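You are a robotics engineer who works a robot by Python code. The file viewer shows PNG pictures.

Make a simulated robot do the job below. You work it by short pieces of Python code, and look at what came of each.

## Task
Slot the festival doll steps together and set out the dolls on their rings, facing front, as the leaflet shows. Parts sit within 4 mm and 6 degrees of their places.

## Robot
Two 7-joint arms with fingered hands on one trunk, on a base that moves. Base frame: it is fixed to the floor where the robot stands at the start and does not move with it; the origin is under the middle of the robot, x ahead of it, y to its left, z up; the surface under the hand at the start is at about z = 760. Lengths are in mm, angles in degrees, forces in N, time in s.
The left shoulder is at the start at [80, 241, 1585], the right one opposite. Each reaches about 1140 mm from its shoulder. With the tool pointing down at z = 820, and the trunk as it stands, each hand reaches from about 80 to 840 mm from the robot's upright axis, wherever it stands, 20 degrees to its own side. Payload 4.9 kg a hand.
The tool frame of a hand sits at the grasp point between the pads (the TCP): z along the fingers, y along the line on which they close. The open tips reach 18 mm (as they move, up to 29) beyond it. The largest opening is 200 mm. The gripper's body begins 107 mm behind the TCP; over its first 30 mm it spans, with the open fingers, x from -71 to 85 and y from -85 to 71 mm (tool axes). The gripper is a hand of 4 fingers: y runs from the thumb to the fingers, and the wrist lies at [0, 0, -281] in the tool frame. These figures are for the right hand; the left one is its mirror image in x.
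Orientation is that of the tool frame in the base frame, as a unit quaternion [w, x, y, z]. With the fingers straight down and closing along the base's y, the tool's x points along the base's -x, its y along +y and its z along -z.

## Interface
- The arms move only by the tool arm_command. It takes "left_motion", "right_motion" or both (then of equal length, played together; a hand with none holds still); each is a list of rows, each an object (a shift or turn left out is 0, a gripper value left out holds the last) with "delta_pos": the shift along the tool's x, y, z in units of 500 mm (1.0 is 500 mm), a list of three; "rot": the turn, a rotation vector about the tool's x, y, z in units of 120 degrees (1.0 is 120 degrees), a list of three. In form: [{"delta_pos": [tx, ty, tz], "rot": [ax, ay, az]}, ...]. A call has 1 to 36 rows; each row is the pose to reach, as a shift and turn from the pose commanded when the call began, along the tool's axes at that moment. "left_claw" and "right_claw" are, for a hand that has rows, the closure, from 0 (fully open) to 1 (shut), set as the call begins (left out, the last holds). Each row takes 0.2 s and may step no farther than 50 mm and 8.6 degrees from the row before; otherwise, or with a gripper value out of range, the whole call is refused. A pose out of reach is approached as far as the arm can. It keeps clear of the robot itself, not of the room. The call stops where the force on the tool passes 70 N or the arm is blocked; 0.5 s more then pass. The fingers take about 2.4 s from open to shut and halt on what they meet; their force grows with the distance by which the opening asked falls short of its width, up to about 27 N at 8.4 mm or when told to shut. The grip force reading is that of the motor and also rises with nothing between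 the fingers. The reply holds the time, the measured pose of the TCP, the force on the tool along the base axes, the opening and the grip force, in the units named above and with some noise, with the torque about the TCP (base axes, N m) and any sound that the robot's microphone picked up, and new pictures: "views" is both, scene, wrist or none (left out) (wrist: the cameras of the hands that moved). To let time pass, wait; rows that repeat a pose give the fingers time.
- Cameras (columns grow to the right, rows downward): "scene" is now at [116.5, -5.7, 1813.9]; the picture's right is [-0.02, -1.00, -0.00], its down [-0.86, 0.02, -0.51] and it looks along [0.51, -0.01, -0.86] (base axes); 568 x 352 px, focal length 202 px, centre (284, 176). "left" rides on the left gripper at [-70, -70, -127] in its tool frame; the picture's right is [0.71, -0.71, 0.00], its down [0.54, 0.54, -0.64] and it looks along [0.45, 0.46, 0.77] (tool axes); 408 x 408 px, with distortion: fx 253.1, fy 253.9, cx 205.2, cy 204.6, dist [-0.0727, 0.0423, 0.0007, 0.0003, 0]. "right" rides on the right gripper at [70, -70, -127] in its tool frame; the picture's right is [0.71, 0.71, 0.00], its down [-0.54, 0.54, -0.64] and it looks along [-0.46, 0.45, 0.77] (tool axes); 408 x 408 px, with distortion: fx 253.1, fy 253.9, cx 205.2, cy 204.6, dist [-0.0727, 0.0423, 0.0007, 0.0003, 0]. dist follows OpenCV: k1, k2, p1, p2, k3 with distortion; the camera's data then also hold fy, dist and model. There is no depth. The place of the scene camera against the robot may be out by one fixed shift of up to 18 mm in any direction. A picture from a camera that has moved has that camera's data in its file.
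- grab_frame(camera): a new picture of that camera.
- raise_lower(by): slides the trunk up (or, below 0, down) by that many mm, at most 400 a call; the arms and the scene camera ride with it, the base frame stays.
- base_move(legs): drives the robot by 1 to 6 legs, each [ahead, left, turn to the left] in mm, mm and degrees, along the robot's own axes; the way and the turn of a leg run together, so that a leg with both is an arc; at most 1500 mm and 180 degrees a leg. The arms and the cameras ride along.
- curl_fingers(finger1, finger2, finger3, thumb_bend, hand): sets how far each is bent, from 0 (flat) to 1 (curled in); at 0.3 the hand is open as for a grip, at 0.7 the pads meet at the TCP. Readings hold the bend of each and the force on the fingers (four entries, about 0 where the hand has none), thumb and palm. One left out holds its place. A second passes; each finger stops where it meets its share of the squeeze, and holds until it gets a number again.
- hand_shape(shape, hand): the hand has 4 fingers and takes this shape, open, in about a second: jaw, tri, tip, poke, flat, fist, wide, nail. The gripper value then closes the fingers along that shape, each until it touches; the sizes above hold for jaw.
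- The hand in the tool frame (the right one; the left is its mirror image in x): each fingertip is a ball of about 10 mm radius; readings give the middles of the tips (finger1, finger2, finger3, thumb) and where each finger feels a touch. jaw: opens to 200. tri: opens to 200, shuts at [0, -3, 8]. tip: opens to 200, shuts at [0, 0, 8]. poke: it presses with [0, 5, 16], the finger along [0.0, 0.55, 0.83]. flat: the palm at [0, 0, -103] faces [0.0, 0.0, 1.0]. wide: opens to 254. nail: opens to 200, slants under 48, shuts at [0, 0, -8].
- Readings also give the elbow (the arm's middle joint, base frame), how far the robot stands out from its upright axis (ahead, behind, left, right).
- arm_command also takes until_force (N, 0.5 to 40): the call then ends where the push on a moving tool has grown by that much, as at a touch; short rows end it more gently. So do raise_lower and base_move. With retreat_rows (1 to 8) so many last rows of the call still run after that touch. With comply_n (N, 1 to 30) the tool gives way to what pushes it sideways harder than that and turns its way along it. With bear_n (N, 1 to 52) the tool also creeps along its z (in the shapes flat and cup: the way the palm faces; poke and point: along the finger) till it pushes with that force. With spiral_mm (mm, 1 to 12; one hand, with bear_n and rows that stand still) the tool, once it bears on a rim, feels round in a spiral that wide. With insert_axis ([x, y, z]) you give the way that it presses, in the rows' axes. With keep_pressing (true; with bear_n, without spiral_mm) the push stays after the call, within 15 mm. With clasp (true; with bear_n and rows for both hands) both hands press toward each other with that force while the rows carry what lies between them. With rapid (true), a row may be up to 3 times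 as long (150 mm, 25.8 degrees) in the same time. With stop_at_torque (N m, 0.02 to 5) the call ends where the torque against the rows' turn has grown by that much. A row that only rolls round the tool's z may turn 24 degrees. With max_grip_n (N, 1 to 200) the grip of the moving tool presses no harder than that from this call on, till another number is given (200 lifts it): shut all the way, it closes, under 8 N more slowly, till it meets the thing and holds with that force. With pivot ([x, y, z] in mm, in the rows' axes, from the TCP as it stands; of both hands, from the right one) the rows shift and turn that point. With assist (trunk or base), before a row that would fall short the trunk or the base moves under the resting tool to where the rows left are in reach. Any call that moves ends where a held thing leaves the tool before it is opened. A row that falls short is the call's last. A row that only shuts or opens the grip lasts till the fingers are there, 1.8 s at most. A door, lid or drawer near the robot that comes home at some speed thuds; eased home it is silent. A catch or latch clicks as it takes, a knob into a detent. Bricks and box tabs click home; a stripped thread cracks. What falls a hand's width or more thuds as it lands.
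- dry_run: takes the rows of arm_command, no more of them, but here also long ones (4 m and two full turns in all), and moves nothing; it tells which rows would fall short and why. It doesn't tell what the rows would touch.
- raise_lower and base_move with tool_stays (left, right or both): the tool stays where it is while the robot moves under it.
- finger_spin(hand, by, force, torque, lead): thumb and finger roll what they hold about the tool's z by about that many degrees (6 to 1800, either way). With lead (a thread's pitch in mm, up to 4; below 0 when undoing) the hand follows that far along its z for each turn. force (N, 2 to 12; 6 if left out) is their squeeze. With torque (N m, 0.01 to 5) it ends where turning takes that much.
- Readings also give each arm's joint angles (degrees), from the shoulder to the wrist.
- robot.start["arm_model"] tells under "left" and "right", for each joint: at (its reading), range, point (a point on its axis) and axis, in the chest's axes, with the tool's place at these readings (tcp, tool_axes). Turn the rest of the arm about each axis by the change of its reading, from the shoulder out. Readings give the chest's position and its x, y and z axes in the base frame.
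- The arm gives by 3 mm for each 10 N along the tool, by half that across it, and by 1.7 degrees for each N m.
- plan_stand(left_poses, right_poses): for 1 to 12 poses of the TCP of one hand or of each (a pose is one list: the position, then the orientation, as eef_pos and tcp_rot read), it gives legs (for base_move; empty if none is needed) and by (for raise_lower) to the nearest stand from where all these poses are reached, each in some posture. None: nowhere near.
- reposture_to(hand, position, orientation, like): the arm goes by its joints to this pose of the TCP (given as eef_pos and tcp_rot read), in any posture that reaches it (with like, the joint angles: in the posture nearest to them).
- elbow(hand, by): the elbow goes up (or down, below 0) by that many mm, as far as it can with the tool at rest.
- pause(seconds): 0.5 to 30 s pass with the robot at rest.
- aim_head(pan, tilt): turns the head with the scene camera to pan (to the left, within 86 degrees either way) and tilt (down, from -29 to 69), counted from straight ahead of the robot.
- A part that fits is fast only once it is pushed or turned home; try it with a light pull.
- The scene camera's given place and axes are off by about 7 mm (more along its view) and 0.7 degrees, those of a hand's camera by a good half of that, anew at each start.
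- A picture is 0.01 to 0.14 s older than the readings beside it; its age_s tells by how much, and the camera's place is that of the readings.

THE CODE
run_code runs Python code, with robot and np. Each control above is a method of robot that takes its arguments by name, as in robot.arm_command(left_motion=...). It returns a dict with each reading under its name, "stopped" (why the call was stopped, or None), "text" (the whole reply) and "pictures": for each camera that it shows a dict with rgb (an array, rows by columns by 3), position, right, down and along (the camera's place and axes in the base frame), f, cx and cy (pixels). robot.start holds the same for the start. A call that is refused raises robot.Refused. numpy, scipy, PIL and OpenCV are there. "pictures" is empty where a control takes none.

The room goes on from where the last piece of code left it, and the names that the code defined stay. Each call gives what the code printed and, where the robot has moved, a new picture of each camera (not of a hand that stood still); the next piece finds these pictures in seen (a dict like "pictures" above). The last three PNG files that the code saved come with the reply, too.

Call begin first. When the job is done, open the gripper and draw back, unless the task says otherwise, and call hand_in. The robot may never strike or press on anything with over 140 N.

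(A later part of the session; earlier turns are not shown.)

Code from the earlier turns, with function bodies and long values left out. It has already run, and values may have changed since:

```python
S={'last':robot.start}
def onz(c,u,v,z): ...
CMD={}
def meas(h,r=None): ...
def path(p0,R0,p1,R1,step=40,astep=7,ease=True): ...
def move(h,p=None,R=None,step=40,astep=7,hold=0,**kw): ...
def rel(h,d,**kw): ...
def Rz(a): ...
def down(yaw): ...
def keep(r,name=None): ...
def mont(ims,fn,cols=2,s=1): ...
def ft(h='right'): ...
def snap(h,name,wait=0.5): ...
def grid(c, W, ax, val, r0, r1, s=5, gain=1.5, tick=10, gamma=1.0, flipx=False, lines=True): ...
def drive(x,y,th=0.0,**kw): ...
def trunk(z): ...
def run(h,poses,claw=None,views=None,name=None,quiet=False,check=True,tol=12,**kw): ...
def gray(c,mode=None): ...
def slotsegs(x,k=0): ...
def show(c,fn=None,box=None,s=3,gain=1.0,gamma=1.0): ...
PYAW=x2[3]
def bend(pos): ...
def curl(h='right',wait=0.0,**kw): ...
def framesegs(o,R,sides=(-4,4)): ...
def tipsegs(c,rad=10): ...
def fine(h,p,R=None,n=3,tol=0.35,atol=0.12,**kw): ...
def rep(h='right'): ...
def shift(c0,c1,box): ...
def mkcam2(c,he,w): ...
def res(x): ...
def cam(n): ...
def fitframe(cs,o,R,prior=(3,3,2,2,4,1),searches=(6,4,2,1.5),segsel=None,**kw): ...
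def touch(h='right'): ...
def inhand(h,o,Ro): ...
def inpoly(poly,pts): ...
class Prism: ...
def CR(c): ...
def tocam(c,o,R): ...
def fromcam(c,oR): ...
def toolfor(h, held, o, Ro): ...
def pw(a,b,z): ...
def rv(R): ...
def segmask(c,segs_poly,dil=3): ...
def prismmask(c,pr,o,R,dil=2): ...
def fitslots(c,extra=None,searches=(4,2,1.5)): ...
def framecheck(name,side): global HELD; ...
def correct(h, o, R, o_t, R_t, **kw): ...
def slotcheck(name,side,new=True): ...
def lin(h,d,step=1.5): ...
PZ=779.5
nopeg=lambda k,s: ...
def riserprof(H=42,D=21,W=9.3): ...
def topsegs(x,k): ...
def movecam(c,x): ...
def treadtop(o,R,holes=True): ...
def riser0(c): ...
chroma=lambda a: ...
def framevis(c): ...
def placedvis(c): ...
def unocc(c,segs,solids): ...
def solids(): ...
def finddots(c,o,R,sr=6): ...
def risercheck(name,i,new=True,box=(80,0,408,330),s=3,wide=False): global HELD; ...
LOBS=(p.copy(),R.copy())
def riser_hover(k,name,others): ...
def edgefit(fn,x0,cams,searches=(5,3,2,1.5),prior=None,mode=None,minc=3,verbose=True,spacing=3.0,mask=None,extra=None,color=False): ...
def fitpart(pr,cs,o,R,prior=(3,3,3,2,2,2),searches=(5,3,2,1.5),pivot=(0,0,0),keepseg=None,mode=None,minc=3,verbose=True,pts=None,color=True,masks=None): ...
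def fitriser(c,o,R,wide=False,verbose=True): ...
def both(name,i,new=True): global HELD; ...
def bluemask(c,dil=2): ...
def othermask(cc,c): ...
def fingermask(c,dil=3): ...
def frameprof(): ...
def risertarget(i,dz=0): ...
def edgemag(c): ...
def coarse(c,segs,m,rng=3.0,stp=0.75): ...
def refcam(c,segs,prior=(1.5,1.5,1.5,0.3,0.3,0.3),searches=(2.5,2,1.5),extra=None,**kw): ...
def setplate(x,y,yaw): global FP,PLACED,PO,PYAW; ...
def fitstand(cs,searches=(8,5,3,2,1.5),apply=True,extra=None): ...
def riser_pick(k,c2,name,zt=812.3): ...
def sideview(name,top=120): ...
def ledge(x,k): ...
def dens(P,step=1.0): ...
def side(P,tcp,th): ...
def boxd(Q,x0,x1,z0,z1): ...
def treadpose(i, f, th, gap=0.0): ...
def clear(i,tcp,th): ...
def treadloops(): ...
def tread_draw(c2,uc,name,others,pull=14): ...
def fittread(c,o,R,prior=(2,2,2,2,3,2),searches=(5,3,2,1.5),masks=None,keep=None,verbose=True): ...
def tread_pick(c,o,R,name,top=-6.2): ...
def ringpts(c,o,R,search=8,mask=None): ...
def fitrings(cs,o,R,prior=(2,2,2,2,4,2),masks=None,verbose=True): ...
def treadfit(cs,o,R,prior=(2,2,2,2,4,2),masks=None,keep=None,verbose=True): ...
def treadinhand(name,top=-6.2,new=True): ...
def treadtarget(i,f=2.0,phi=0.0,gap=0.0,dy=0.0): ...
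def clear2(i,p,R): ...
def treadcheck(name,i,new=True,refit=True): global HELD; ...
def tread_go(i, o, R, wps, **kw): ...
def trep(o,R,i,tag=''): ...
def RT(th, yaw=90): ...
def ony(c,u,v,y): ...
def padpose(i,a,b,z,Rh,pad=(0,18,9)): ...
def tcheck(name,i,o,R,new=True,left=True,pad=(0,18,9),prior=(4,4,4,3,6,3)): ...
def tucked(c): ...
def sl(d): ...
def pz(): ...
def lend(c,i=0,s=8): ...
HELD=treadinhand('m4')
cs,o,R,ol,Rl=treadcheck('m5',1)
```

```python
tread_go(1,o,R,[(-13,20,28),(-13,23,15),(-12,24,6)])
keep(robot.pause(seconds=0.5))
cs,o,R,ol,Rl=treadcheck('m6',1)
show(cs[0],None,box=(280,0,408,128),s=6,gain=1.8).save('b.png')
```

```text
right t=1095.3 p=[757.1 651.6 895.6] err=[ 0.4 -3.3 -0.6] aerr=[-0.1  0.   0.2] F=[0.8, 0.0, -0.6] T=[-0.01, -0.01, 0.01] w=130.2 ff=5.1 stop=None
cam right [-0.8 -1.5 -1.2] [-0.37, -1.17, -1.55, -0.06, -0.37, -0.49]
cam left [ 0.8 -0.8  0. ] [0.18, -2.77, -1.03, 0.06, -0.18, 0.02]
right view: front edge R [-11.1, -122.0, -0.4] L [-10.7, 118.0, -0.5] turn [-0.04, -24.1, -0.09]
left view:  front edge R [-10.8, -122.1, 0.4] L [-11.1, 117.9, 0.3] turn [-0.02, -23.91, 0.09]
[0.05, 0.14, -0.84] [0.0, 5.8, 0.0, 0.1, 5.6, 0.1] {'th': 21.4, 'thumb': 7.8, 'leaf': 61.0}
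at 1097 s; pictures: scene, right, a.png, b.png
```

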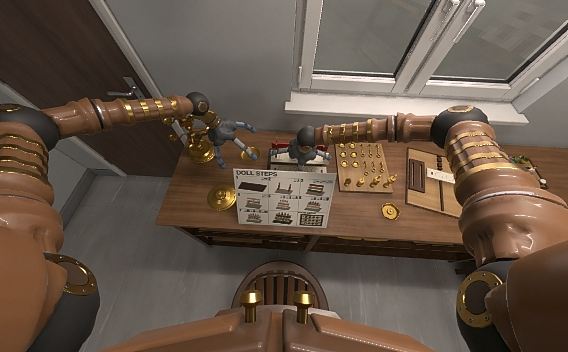

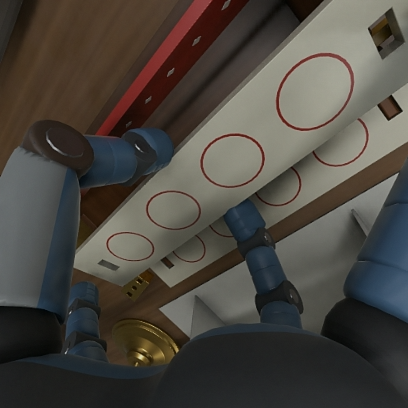

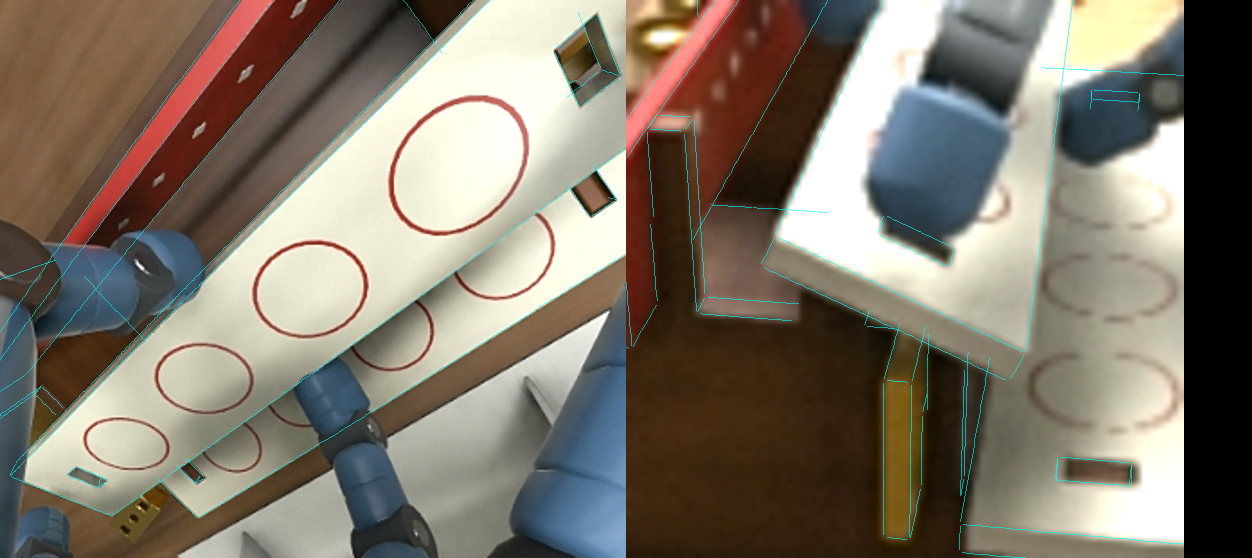

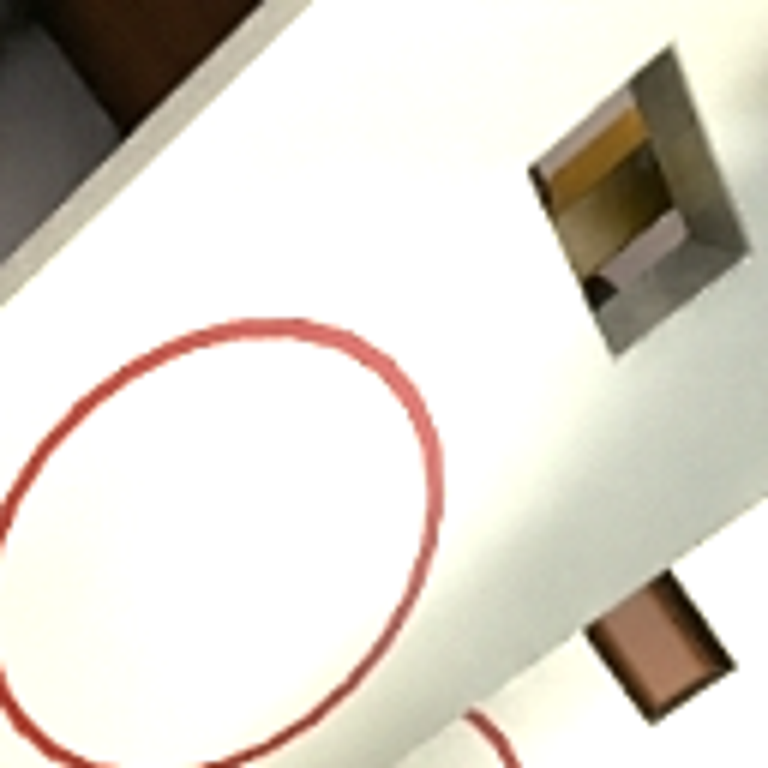

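```python
def sloc(P,i=1): return Rz(-PYAW)@(np.array(P)-pw(-93+62*i,0,PZ+45*(i+1)))
for X,Y in [(598,274),(615,291),(537,165),(551,181)]:
    print(sloc(onz(cs[0],280+(X+0.5)/6-0.5,(Y+0.5)/6-0.5,PZ+90)).round(1))
print(sloc(o+R@[0,-120,0]).round(1))
grid(cs[0],lambda a,b,z:pw(a-31,b,z),'z',PZ+90,(-135,-105),(-5,30),s=20,gain=2.0,tick=2).save('a.png')
```

```text
[   8.4 -123.4    0. ]
[   6.3 -123.7    0. ]
[  18.7 -124.     0. ]
[  16.9 -124.2    0. ]
[  15.4 -122.    11.4]
at 1097 s; pictures: a.png
```

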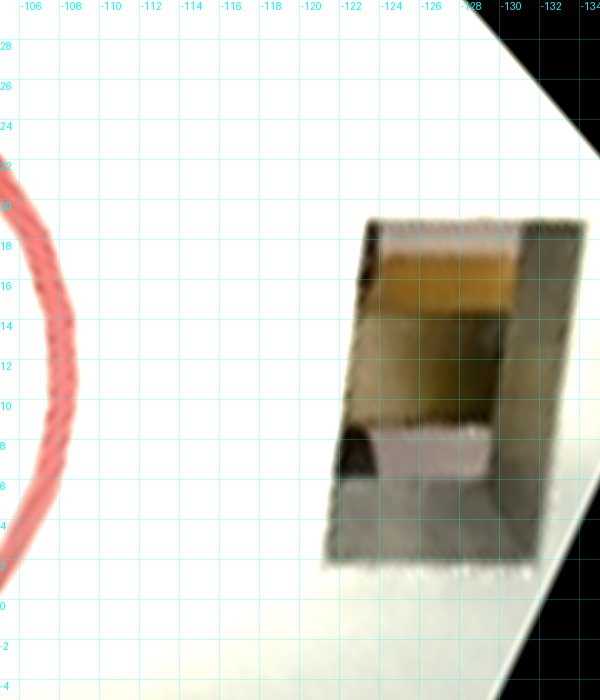

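```python
tread_go(1,o,R,[(-10.5,24,2,0.3)],step=1.2)
keep(robot.pause(seconds=0.5))
cs,o,R,ol,Rl=treadcheck('m7',1)
grid(cs[0],lambda a,b,z:pw(a-31,b,z),'z',PZ+90,(-135,-105),(-5,30),s=16,gain=2.0,tick=2).save('b.png')
```

```text
right t=1097.7 p=[756.5 654.2 894.8] err=[-0.6 -3.   0.9] aerr=[-0.3  0.   0.1] F=[0.1, -0.4, -0.4] T=[-0.01, -0.01, 0.01] w=130.2 ff=5.4 stop=None
cam right [ 0.  -0.8 -1.2] [0.4, -0.56, -2.3, -0.01, -0.33, -0.46]
cam left [ 0.8 -0.8  0. ] [0.12, -2.77, -0.98, 0.07, -0.19, -0.02]
right view: front edge R [-10.7, -119.3, -2.2] L [-10.5, 120.7, -2.4] turn [-0.05, -24.1, -0.05]
left view:  front edge R [-10.4, -119.4, -1.0] L [-11.0, 120.6, -1.2] turn [-0.02, -23.92, 0.15]
[0.27, -0.02, -0.58] [0.0, 5.9, 0.1, 0.0, 5.5, 0.0] {'th': 21.4, 'thumb': 7.6, 'leaf': 61.9}
at 1099 s; pictures: scene, a.png, b.png
```

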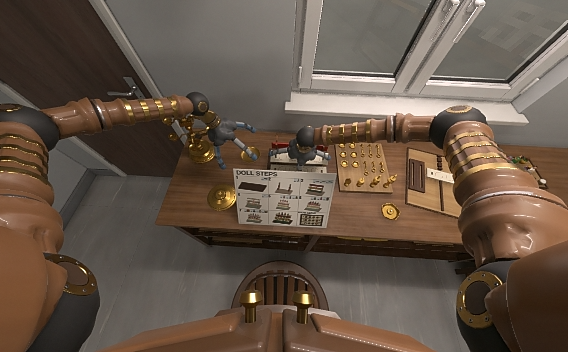

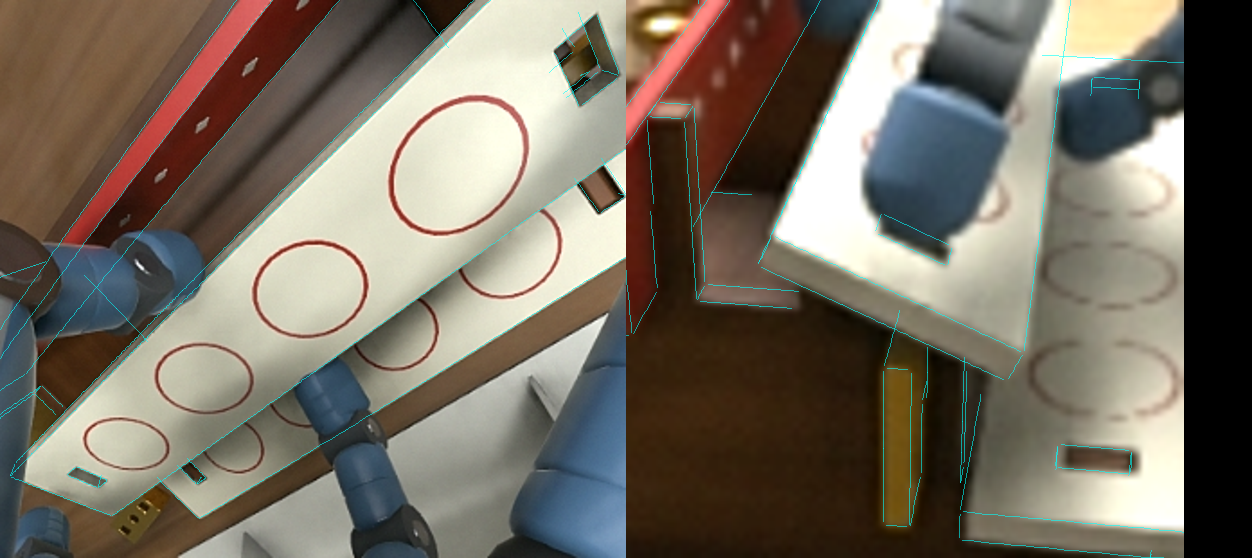

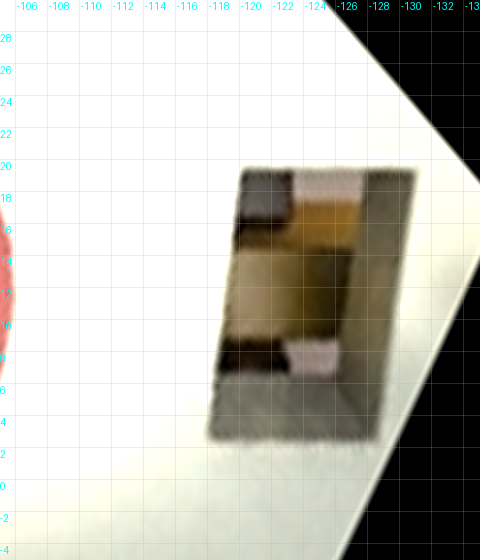

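```python
r=run('right',lin('right',(0,0,-3.2),0.8),until_force=2)
r=keep(robot.pause(seconds=0.5)); print(r['right_mean force'],r['right_finger forces'])
curl(finger2=bend(41),thumb_bend=bend(38.5),wait=0.5); print(S['last']['right_mean force'])
curl(finger2=bend(46),thumb_bend=bend(38.5),wait=0.5); print(S['last']['right_mean force'])
o,R=tcheck('m8',1,*treadtarget(1,-10.5,17,0),pad=(0,39,9))
```

```text
right t=1100.7 p=[755.8 656.1 890.7] err=[-1.3 -1.1  0. ] aerr=[-0.2  0.   0.1] F=[0.9, 0.3, -0.6] T=[0.0, 0.05, 0.04] w=130.2 ff=5.3 stop=None
[-0.14, 0.32, -0.83] [0.0, 5.8, 0.0, 0.0, 5.5, 0.0]
fingers w=131.5 bend=[0.02, 0.57, 0.0, 0.58] tips=[[139.9, -0.3, -10.3], [-0.1, 43.1, 8.3], [-139.7, -0.1, -10.7], [0.4, -39.9, 7.5]] ff=[0.0, 0.0, 0.0, 0.0, 0.1, 0.1]
[-0.32, 0.19, 0.29]
fingers w=131.5 bend=[0.02, 0.55, 0.0, 0.58] tips=[[139.9, -0.3, -10.3], [-0.2, 46.4, 7.4], [-139.7, -0.1, -10.7], [0.4, -39.9, 7.5]] ff=[0.0, 0.0, 0.0, 0.0, 0.0, 0.0]
[0.3, 0.03, -0.02]
cam right [ 0.  -1.5 -1.2] [0.53, -1.1, -2.1, -0.19, -0.32, -0.43]
right: front R [-14.1, -116.7, -3.9] L [-9.7, 123.2, -4.7] rear R [41.4, -117.7, 12.9] L [45.9, 122.3, 12.0] turn [-0.35, -16.81, -1.03]
pad [-22.6   3.3  -3.2] in tread [-38.9  -0.2   4.2]
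cam left [ 0.8 -1.5 -1.2] [0.17, -2.83, -0.97, 0.1, -0.19, -0.03]
[-0.06, 0.2, 0.42] [0.0, 0.0, 0.0, 0.0, 0.0, 0.0]
at 1105 s; pictures: scene, right, a.png
```

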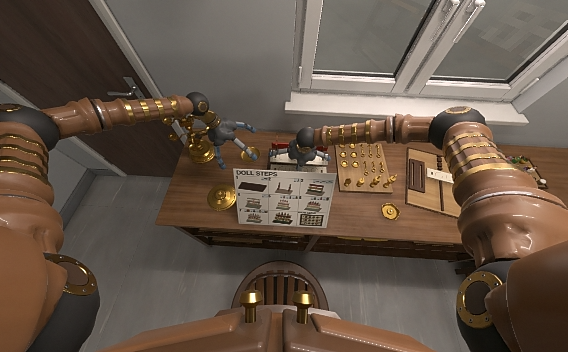

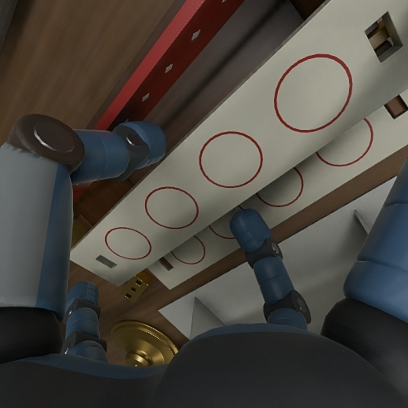

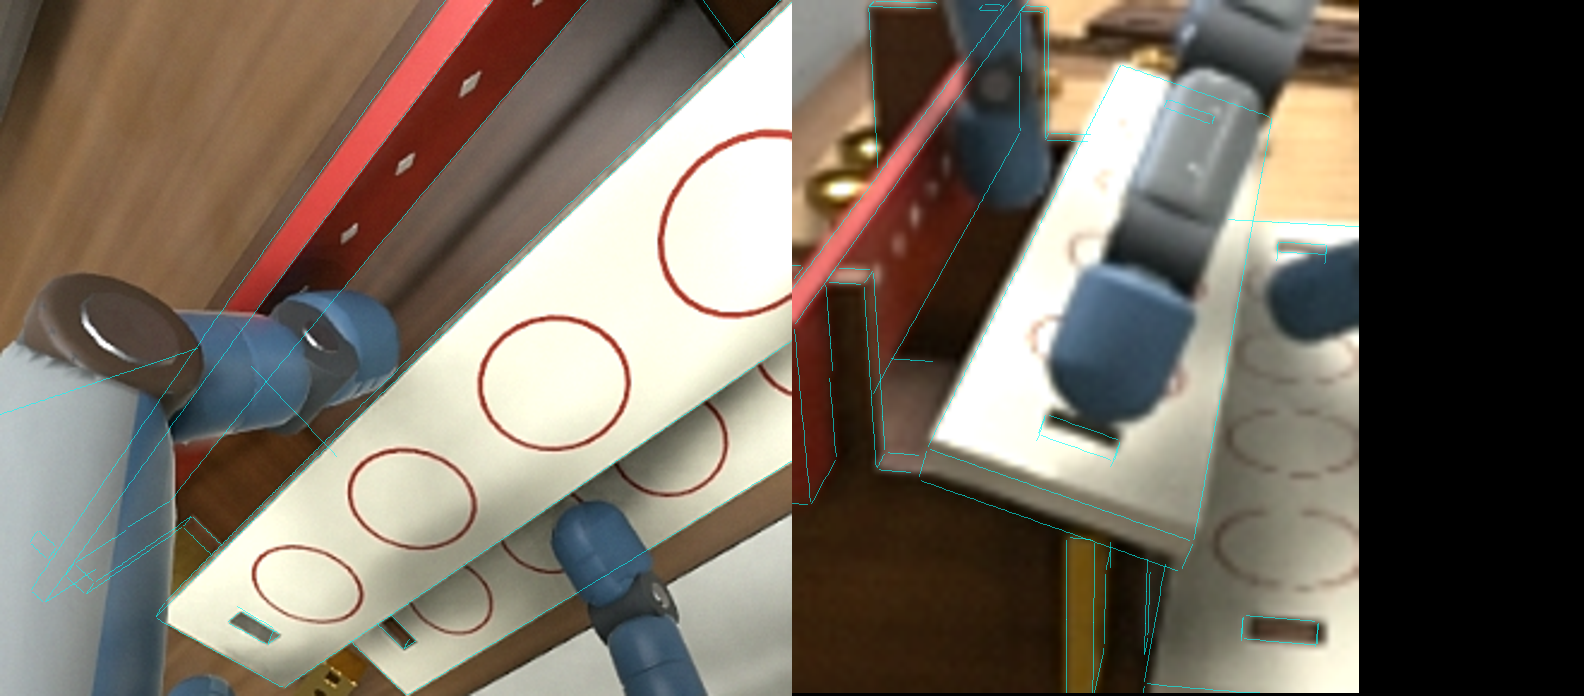

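```python
pa,Ra=CMD['right']; p0=pa.copy(); pm=meas('right')[0]; ps=[]
for dx,dz,th in [(-1.5,8,21),(-3,20,19),(-3,35,14),(0,55,7),(5,75,0)]:
    pb,Rb=p0+[dx,0,dz],RT(th); print(dx,dz,clear2(1,pm+[dx,0,dz],Rb)); ps+=path(pa,Ra,pb,Rb,4,1.5,False); pa,Ra=pb,Rb
run('right',ps,until_force=2.5)
move('left',LOBS[0]+[30,35,35],LOBS[1],quiet=True)
c=cam(snap('right','m9'))
o,R=tcheck('m9',1,o,R,new=False,left=False,prior=(2,2,2,2,3,2))
curl(finger1=0,finger2=bend(45),finger3=0.4,thumb_bend=1.0,wait=1.5)
pl,Rl_=meas('left'); print([(pl+Rl_@np.array(t)).round().tolist() for t in S['last']['left_fingertips']])
grid(c,lambda a,b,z:pw(a-31,b,z),'z',PZ+94,(-150,-90),(-20,70),s=9,gain=2.0,tick=5).save('b.png')
```

```text
-1.5 8 {'th': 21.0, 'thumb': 5.9, 'leaf': 57.3}
-3 20 {'th': 19.0, 'thumb': 9.1, 'leaf': 55.5}
-3 35 {'th': 14.0, 'thumb': 12.9, 'leaf': 67.2}
0 55 {'th': 7.0, 'thumb': 22.6, 'leaf': 82.7}
5 75 {'th': 0.0, 'thumb': 34.2, 'leaf': 85.8}
right t=1110.2 p=[762.4 657.  965.1] err=[ 0.3 -0.2 -0.6] aerr=[-0.2 -0.2  0.3] F=[0.7, -0.8, 0.9] T=[0.01, 0.02, 0.01] w=131.5 ff=0.2 stop=None
cam right [-0.8 -1.5 -1.2] [-0.95, -1.1, -1.26, -0.39, -0.35, -0.18]
right: front R [-13.7, -117.7, -2.9] L [-10.2, 122.2, -4.2] rear R [41.8, -118.4, 14.1] L [45.3, 121.5, 12.8] turn [-0.43, -17.04, -0.78]
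pad [-2.8  3.1 86. ] in tread [ 6.   0.4 82.9]
[0.18, -0.26, 0.05] [0.0, 0.1, 0.0, 0.0, 0.0, 0.0]
fingers w=134.5 bend=[0.02, 0.56, 0.4, 1.0] tips=[[139.9, -0.3, -10.3], [0.3, 45.1, 7.4], [-85.7, -0.3, 7.3], [0.1, 33.9, -50.2]] ff=[0.0, 0.0, 0.0, 0.0, 0.0, 0.0]
[[659.0, 1046.0, 928.0], [681.0, 901.0, 980.0], [835.0, 922.0, 980.0], [813.0, 1068.0, 928.0]]
at 1114 s; pictures: scene, right, left, a.png, b.png
```

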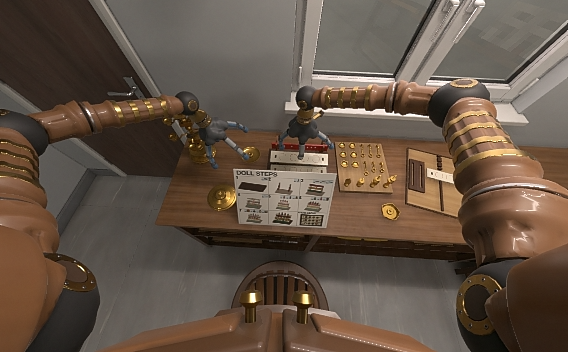

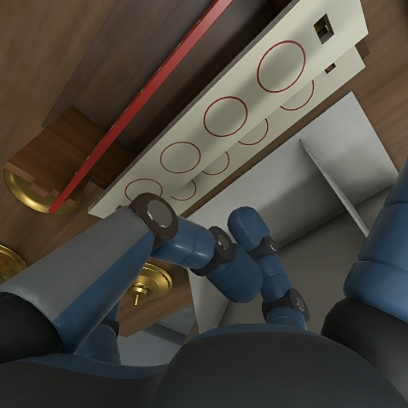

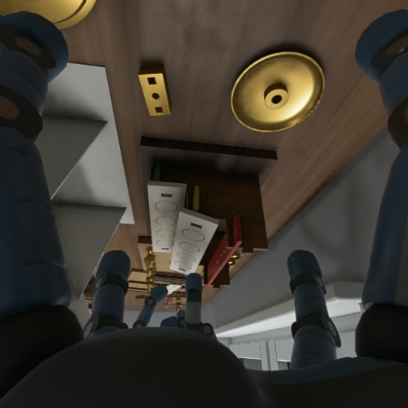

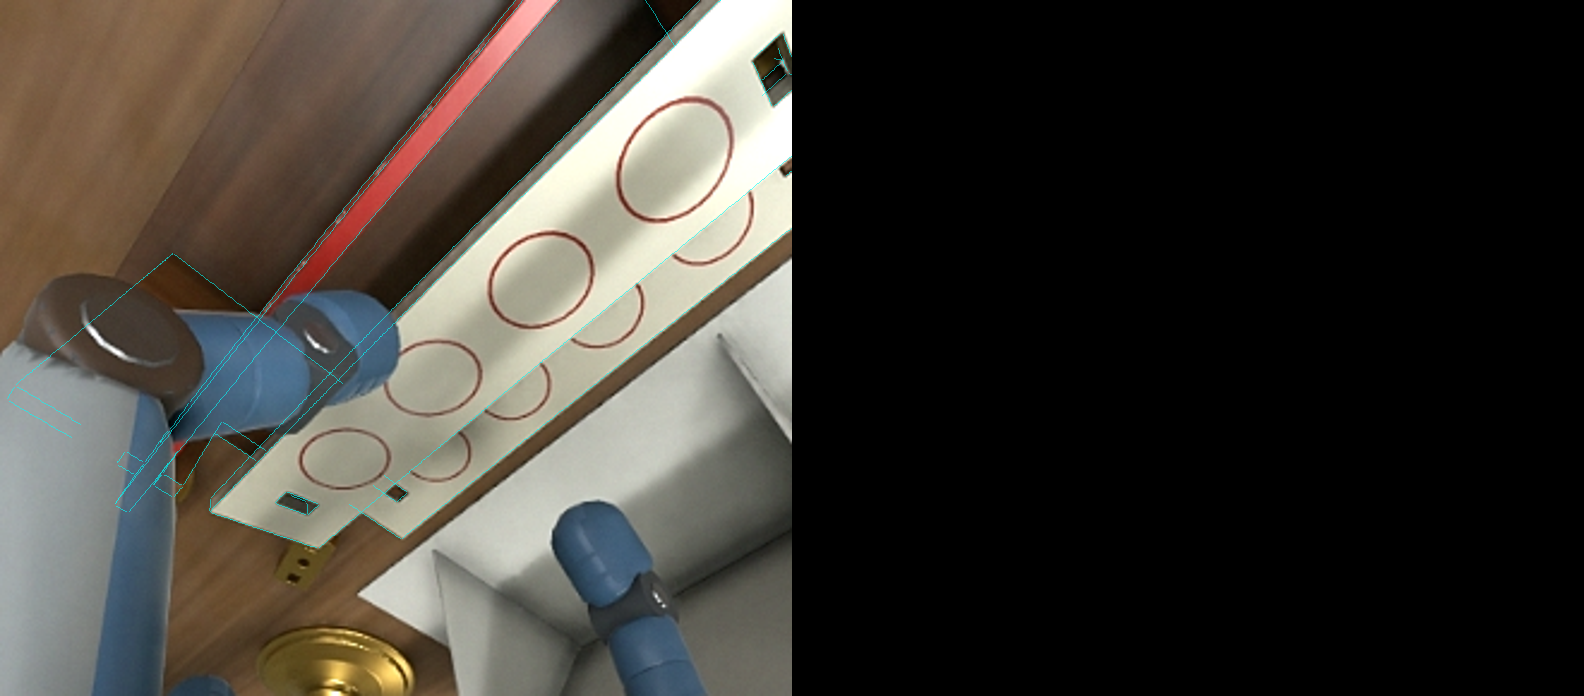

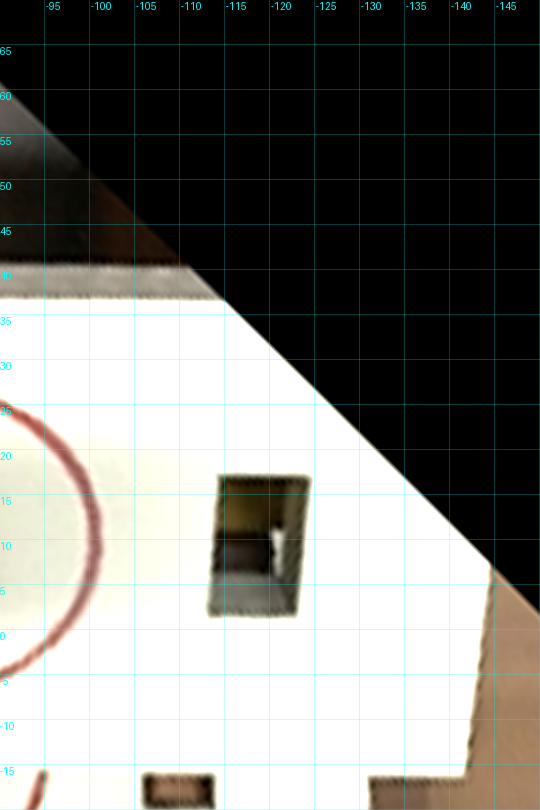

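```python
ims=[]
for nm in ('m8','m9'):
    c=cam(nm); ot,Rt_,sg=treadfit([c],o,R,prior=(3,3,3,2,3,2),verbose=False); h=sloc(ot+Rt_@[0,-120,0]); print(nm,h.round(1))
    ims.append(grid(c,lambda a,b,z:pw(a-31,b+h[1],z),'z',PZ+90,(-15,10),(-5,25),s=22,gain=2.4,tick=2))
mont(ims,'a.png')
```

```text
m8 [  13.9 -116.     6.2]
m9 [  14.8 -116.4    6.1]
at 1114 s; pictures: a.png
```

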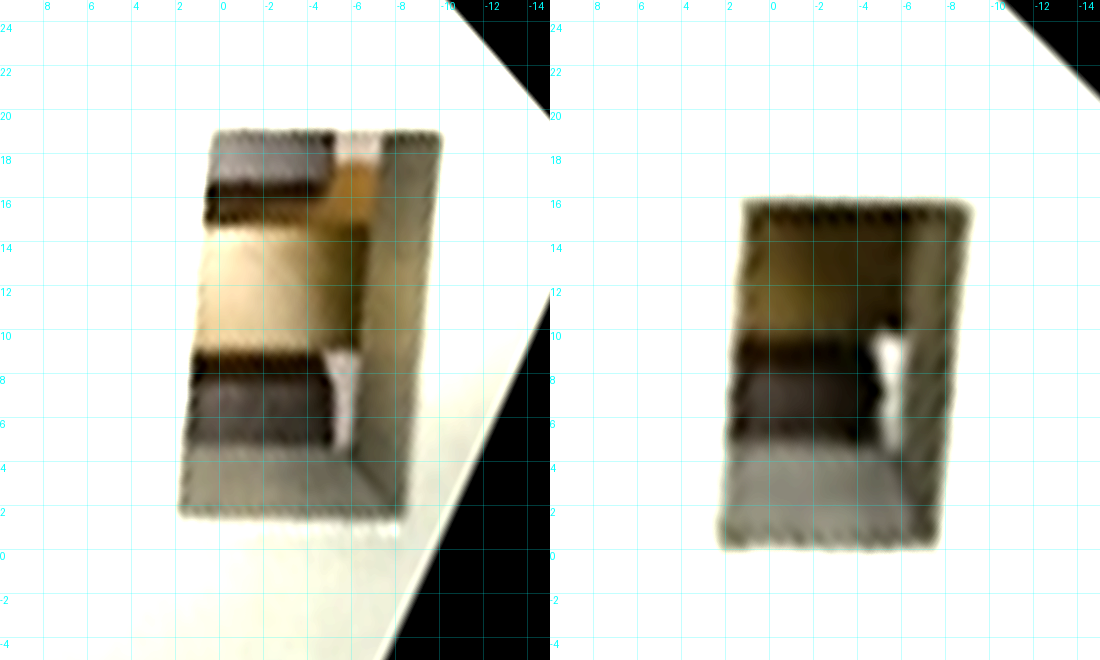

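```python
curl(finger3=0.0,wait=1.0)
RL=RT(20); PAD=(0,35,9)
move('right',*padpose(1,-22,-30,45,RL,PAD),step=6,astep=2,until_force=3,quiet=True)
move('right',*padpose(1,-22,-30,12,RL,PAD),step=4,astep=2,until_force=2)
o,R=tcheck('m10',1,o,R,pad=PAD,prior=(2,2,2,2,3,2))
```

```text
fingers w=134.5 bend=[0.02, 0.56, 0.04, 1.0] tips=[[139.9, -0.3, -10.3], [0.3, 45.1, 7.4], [-139.9, 0.6, -10.0], [0.1, 33.9, -50.2]] ff=[0.0, 0.0, 0.1, 0.1, 0.1, 0.1]
right t=1121.5 p=[753.8 619.3 903.6] err=[ 0.4 -3.2  1.7] aerr=[0.  0.2 0.2] F=[0.2, 0.5, 0.6] T=[-0.01, 0.02, 0.0] w=134.5 ff=0.0 stop=None
cam right [-0.8 -1.5 -1.2] [-0.26, -0.93, -2.57, 0.01, -0.36, -0.27]
right: front R [-14.2, -118.4, -3.6] L [-10.5, 121.6, -3.1] rear R [41.4, -119.3, 13.1] L [45.1, 120.7, 13.6] turn [-0.01, -16.76, -0.9]
pad [-21.7 -34.1  11.1] in tread [-33.3 -35.8  16.5]
cam left [ 1.5 -0.8  0. ] [1.33, -1.97, 0.19, 0.02, -0.25, -0.05]
[-0.19, 0.03, 0.01] [0.0, 0.0, 0.1, 0.1, 0.0, 0.0]
at 1123 s; pictures: scene, right, a.png
```

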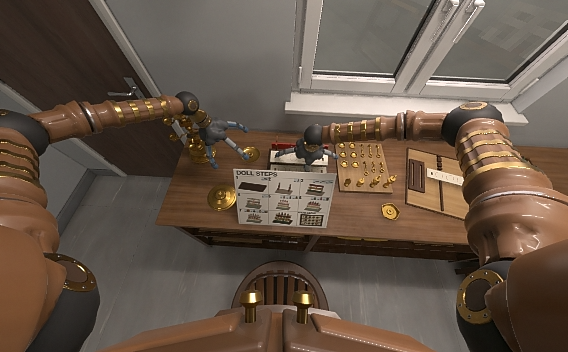

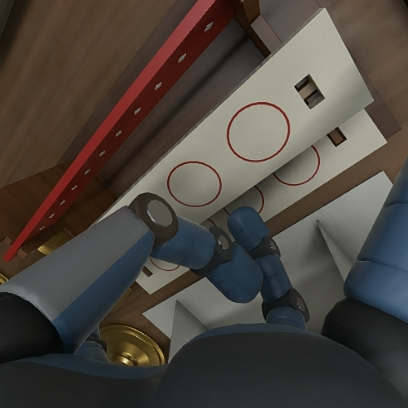

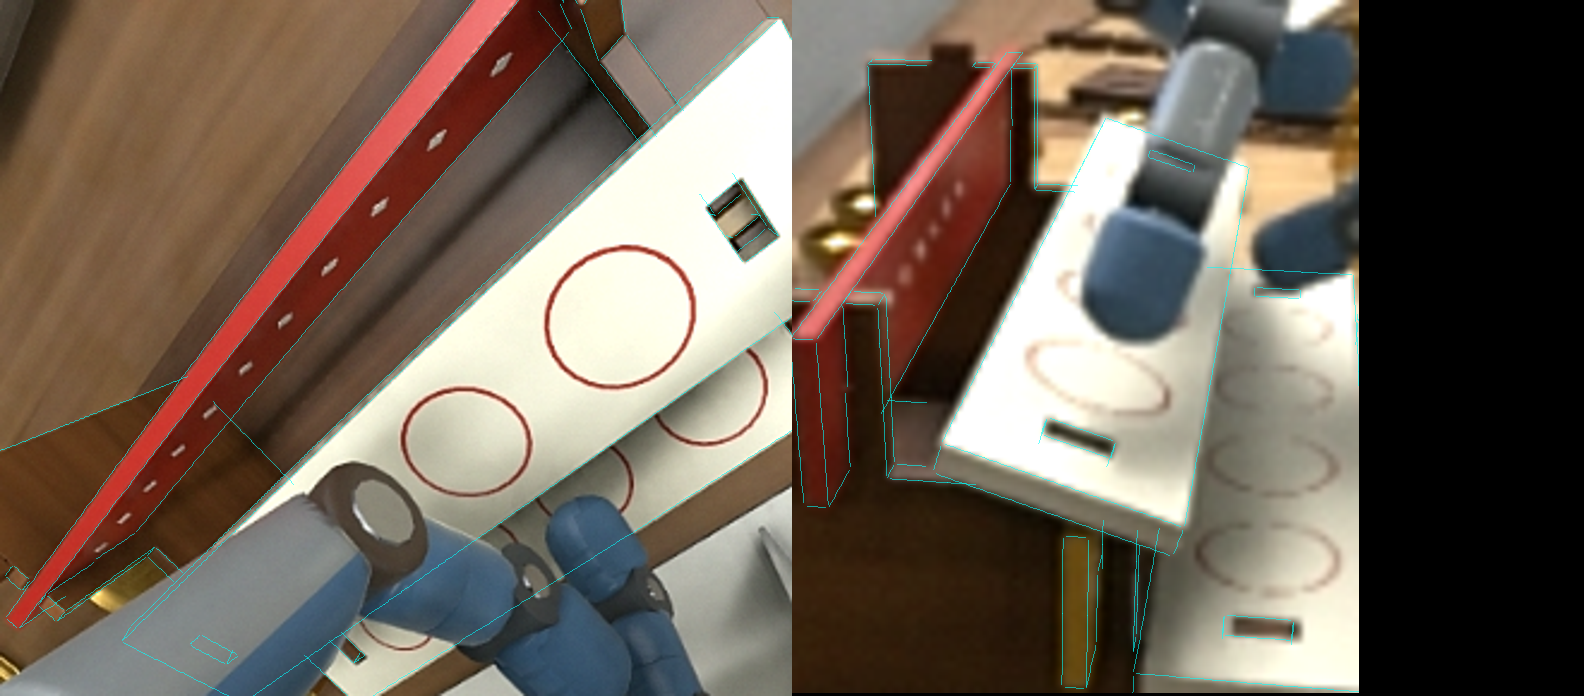

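```python
run('right',lin('right',sl((2,0,-11)),2),until_force=2,quiet=True)
run('right',lin('right',sl((10,0,2)),1.2),until_force=2)
keep(robot.pause(seconds=0.5))
o,R=tcheck('m11',1,o+sl((3,0,0.5)),Rz(1.5)@R,pad=PAD,prior=(3,2,2,2,4,3))
```

```text
right t=1126.3 p=[765.9 620.4 893.6] err=[ 0.5 -1.9  0.7] aerr=[0.  0.2 0.2] F=[0.2, -0.3, -0.5] T=[0.0, 0.02, -0.01] w=134.5 ff=0.6 stop=None
cam right [-0.8 -1.5 -1.2] [-0.88, -1.38, -1.5, 0.02, -0.43, -0.28]
right: front R [-5.3, -119.6, -1.4] L [-9.9, 120.4, -1.3] rear R [50.9, -118.5, 12.7] L [46.4, 121.4, 12.8] turn [0.17, -14.07, 1.08]
pad [-10.1 -33.5   2.3] in tread [-31.1 -33.8   4.3]
cam left [ 1.5 -0.8  0. ] [1.32, -1.94, 0.07, -0.01, -0.24, -0.04]
[0.06, -0.24, 0.17] [0.0, 0.1, 0.0, 0.0, 0.1, 0.0]
at 1128 s; pictures: scene, right, a.png
```

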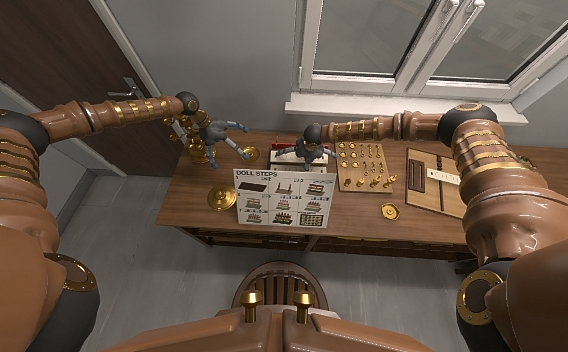

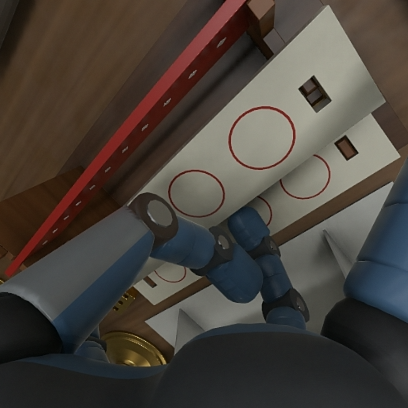

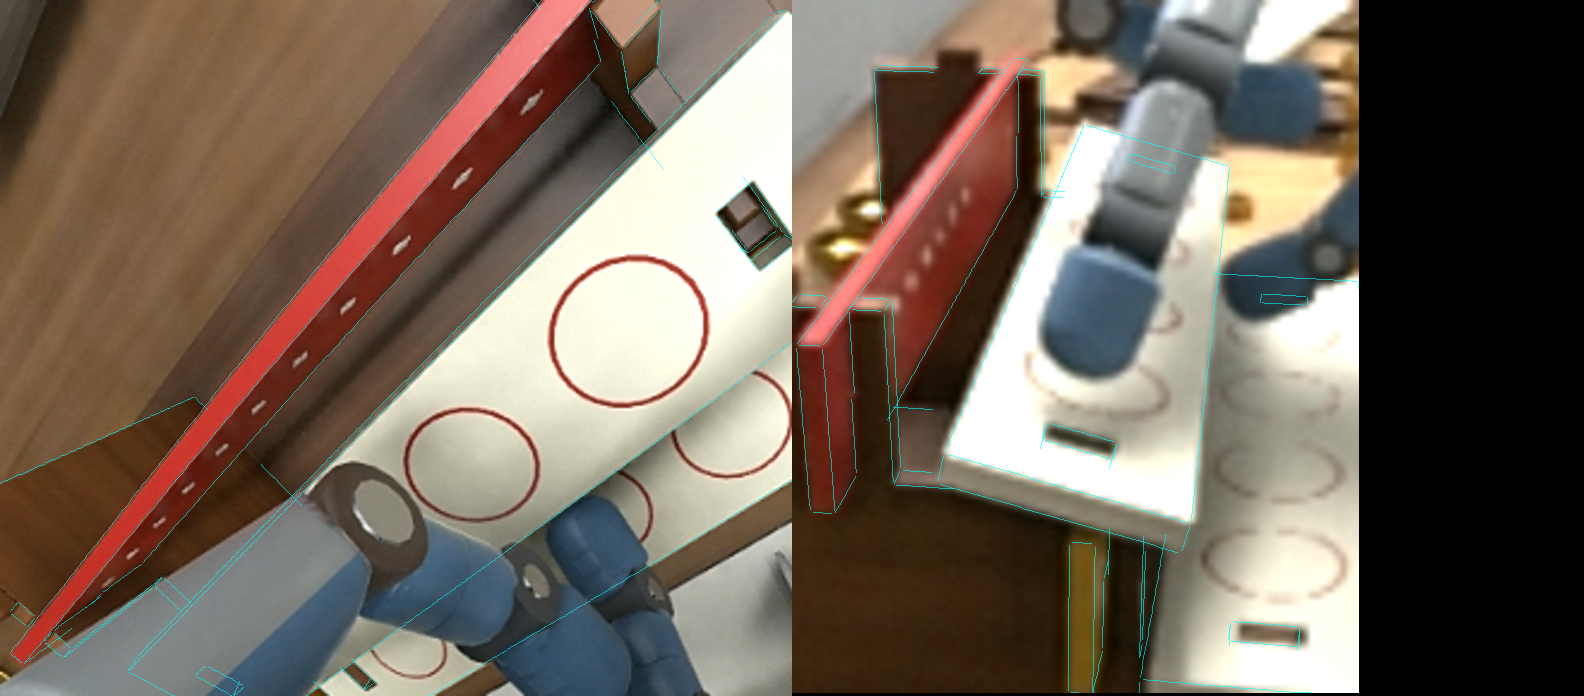

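```python
run('right',lin('right',sl((9,0,2)),1.0),until_force=1.8)
keep(robot.pause(seconds=0.5))
o,R=tcheck('m12',1,*treadtarget(1,1.5,0,0),pad=PAD,prior=(3,2,3,2,6,2))
```

```text
right t=1130.5 p=[773.2 621.9 896.1] err=[-1.2 -0.3  1.2] aerr=[0.  0.2 0.2] F=[-1.1, -0.4, 0.2] T=[-0.02, 0.04, 0.0] w=134.5 ff=0.0 stop=None
cam right [ 0.  -2.2 -1.2] [-0.13, -2.34, -1.69, 0.18, -0.43, -0.21]
right: front R [1.7, -120.5, 0.0] L [-2.6, 119.3, 7.9] rear R [59.7, -119.5, 0.2] L [55.4, 120.4, 8.1] turn [1.87, -0.16, 1.02]
pad [ -2.  -32.8   4.4] in tread [-31.1 -32.2   1.5]
cam left [ 1.5 -0.8  0. ] [1.17, -1.9, 0.04, 0.0, -0.22, 0.03]
[0.08, -0.05, -0.33] [0.0, 0.1, 0.1, 0.0, 0.0, 0.0]
at 1132 s; pictures: scene, right, a.png
```

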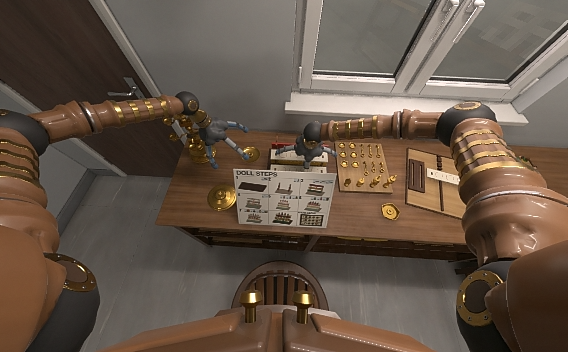

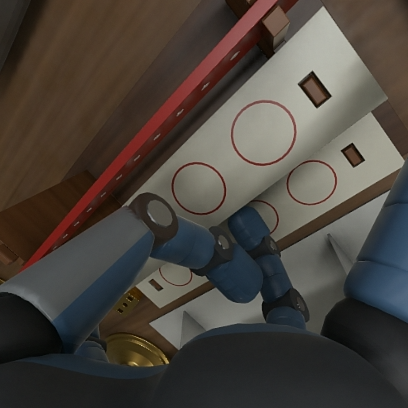

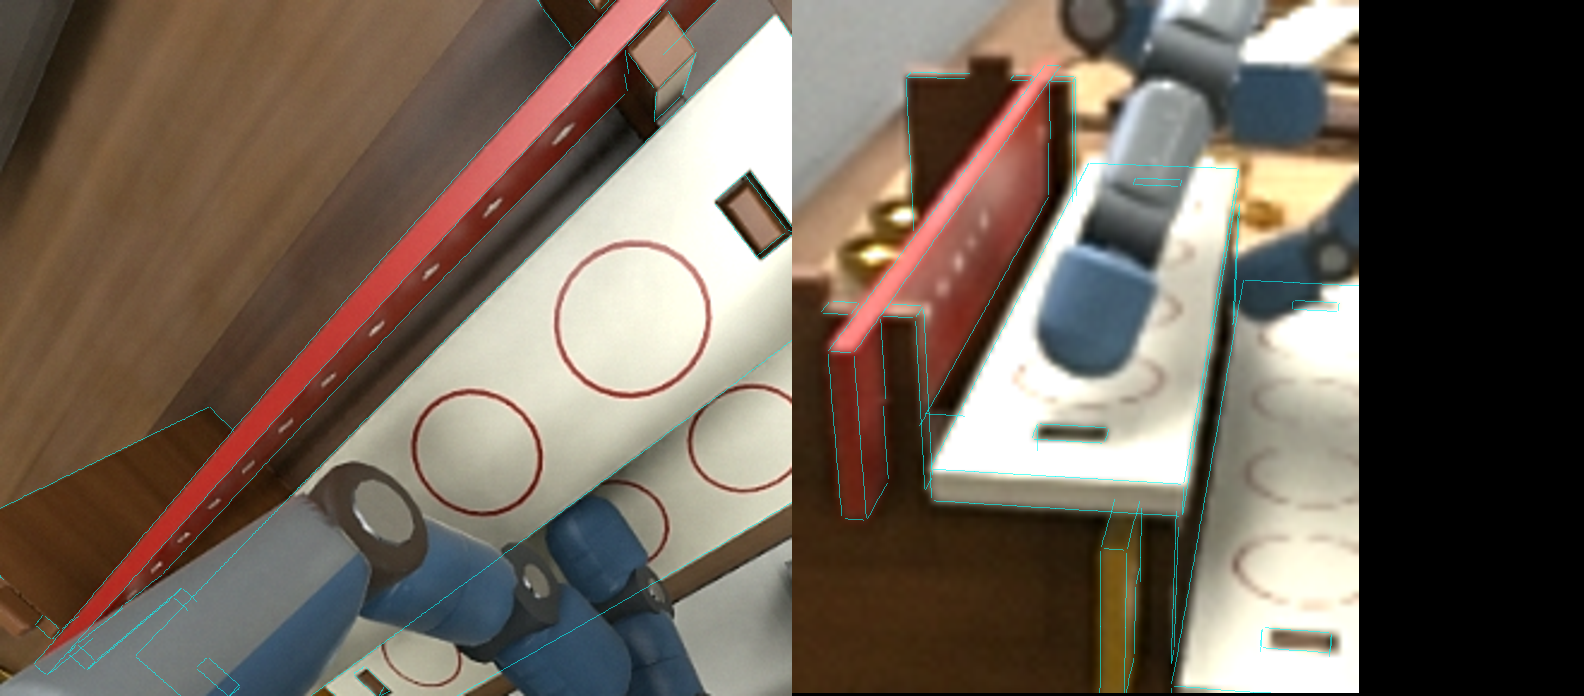

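```python
ims=[]
for k in range(4):
    run('right',lin('right',sl((0.6,0,0)),1.0),quiet=True); r=pz()
    ims.append(lend(cam(snap('left','m13l')),1,s=5))
    if r['right_mean force'][0]<-1.5: break
mont(ims,'b.png',cols=4)
o,R=tcheck('m13',1,o,R,pad=PAD,prior=(3,2,3,2,3,2))
```

```text
[773.0, 620.8, 894.2] [0.01, 0.61, 0.07] [0.1, 0.0, 0.0, 0.0, 0.1, 0.1] [-139.9, 0.6, -10.0]
[775.1, 620.7, 894.0] [0.0, 0.19, -0.36] [0.1, 0.3, 0.1, 0.0, 0.1, 0.1] [-139.9, 0.6, -10.0]
[775.3, 620.5, 894.1] [-0.85, -0.22, -0.3] [0.0, 0.3, 0.1, 0.0, 0.0, 0.0] [-139.9, 0.6, -10.0]
[777.1, 620.1, 895.6] [-0.44, -0.08, -0.48] [0.0, 0.1, 0.0, 0.0, 0.1, 0.0] [-139.9, 0.6, -10.0]
cam right [-0.8 -1.5 -1.2] [-0.97, -1.82, -1.25, -0.06, -0.44, -0.26]
right: front R [1.7, -120.1, -0.4] L [1.7, 119.9, 0.8] rear R [59.7, -120.1, 0.1] L [59.7, 119.9, 1.2] turn [0.27, -0.45, -0.01]
pad [  0.9 -33.9   4.2] in tread [-29.8 -33.8   4.1]
cam left [ 1.5 -0.8  0. ] [1.29, -2.06, 0.03, 0.02, -0.21, 0.02]
[-0.45, 0.15, -0.47] [0.1, 0.1, 0.1, 0.1, 0.0, 0.1]
at 1139 s; pictures: scene, b.png, a.png
```

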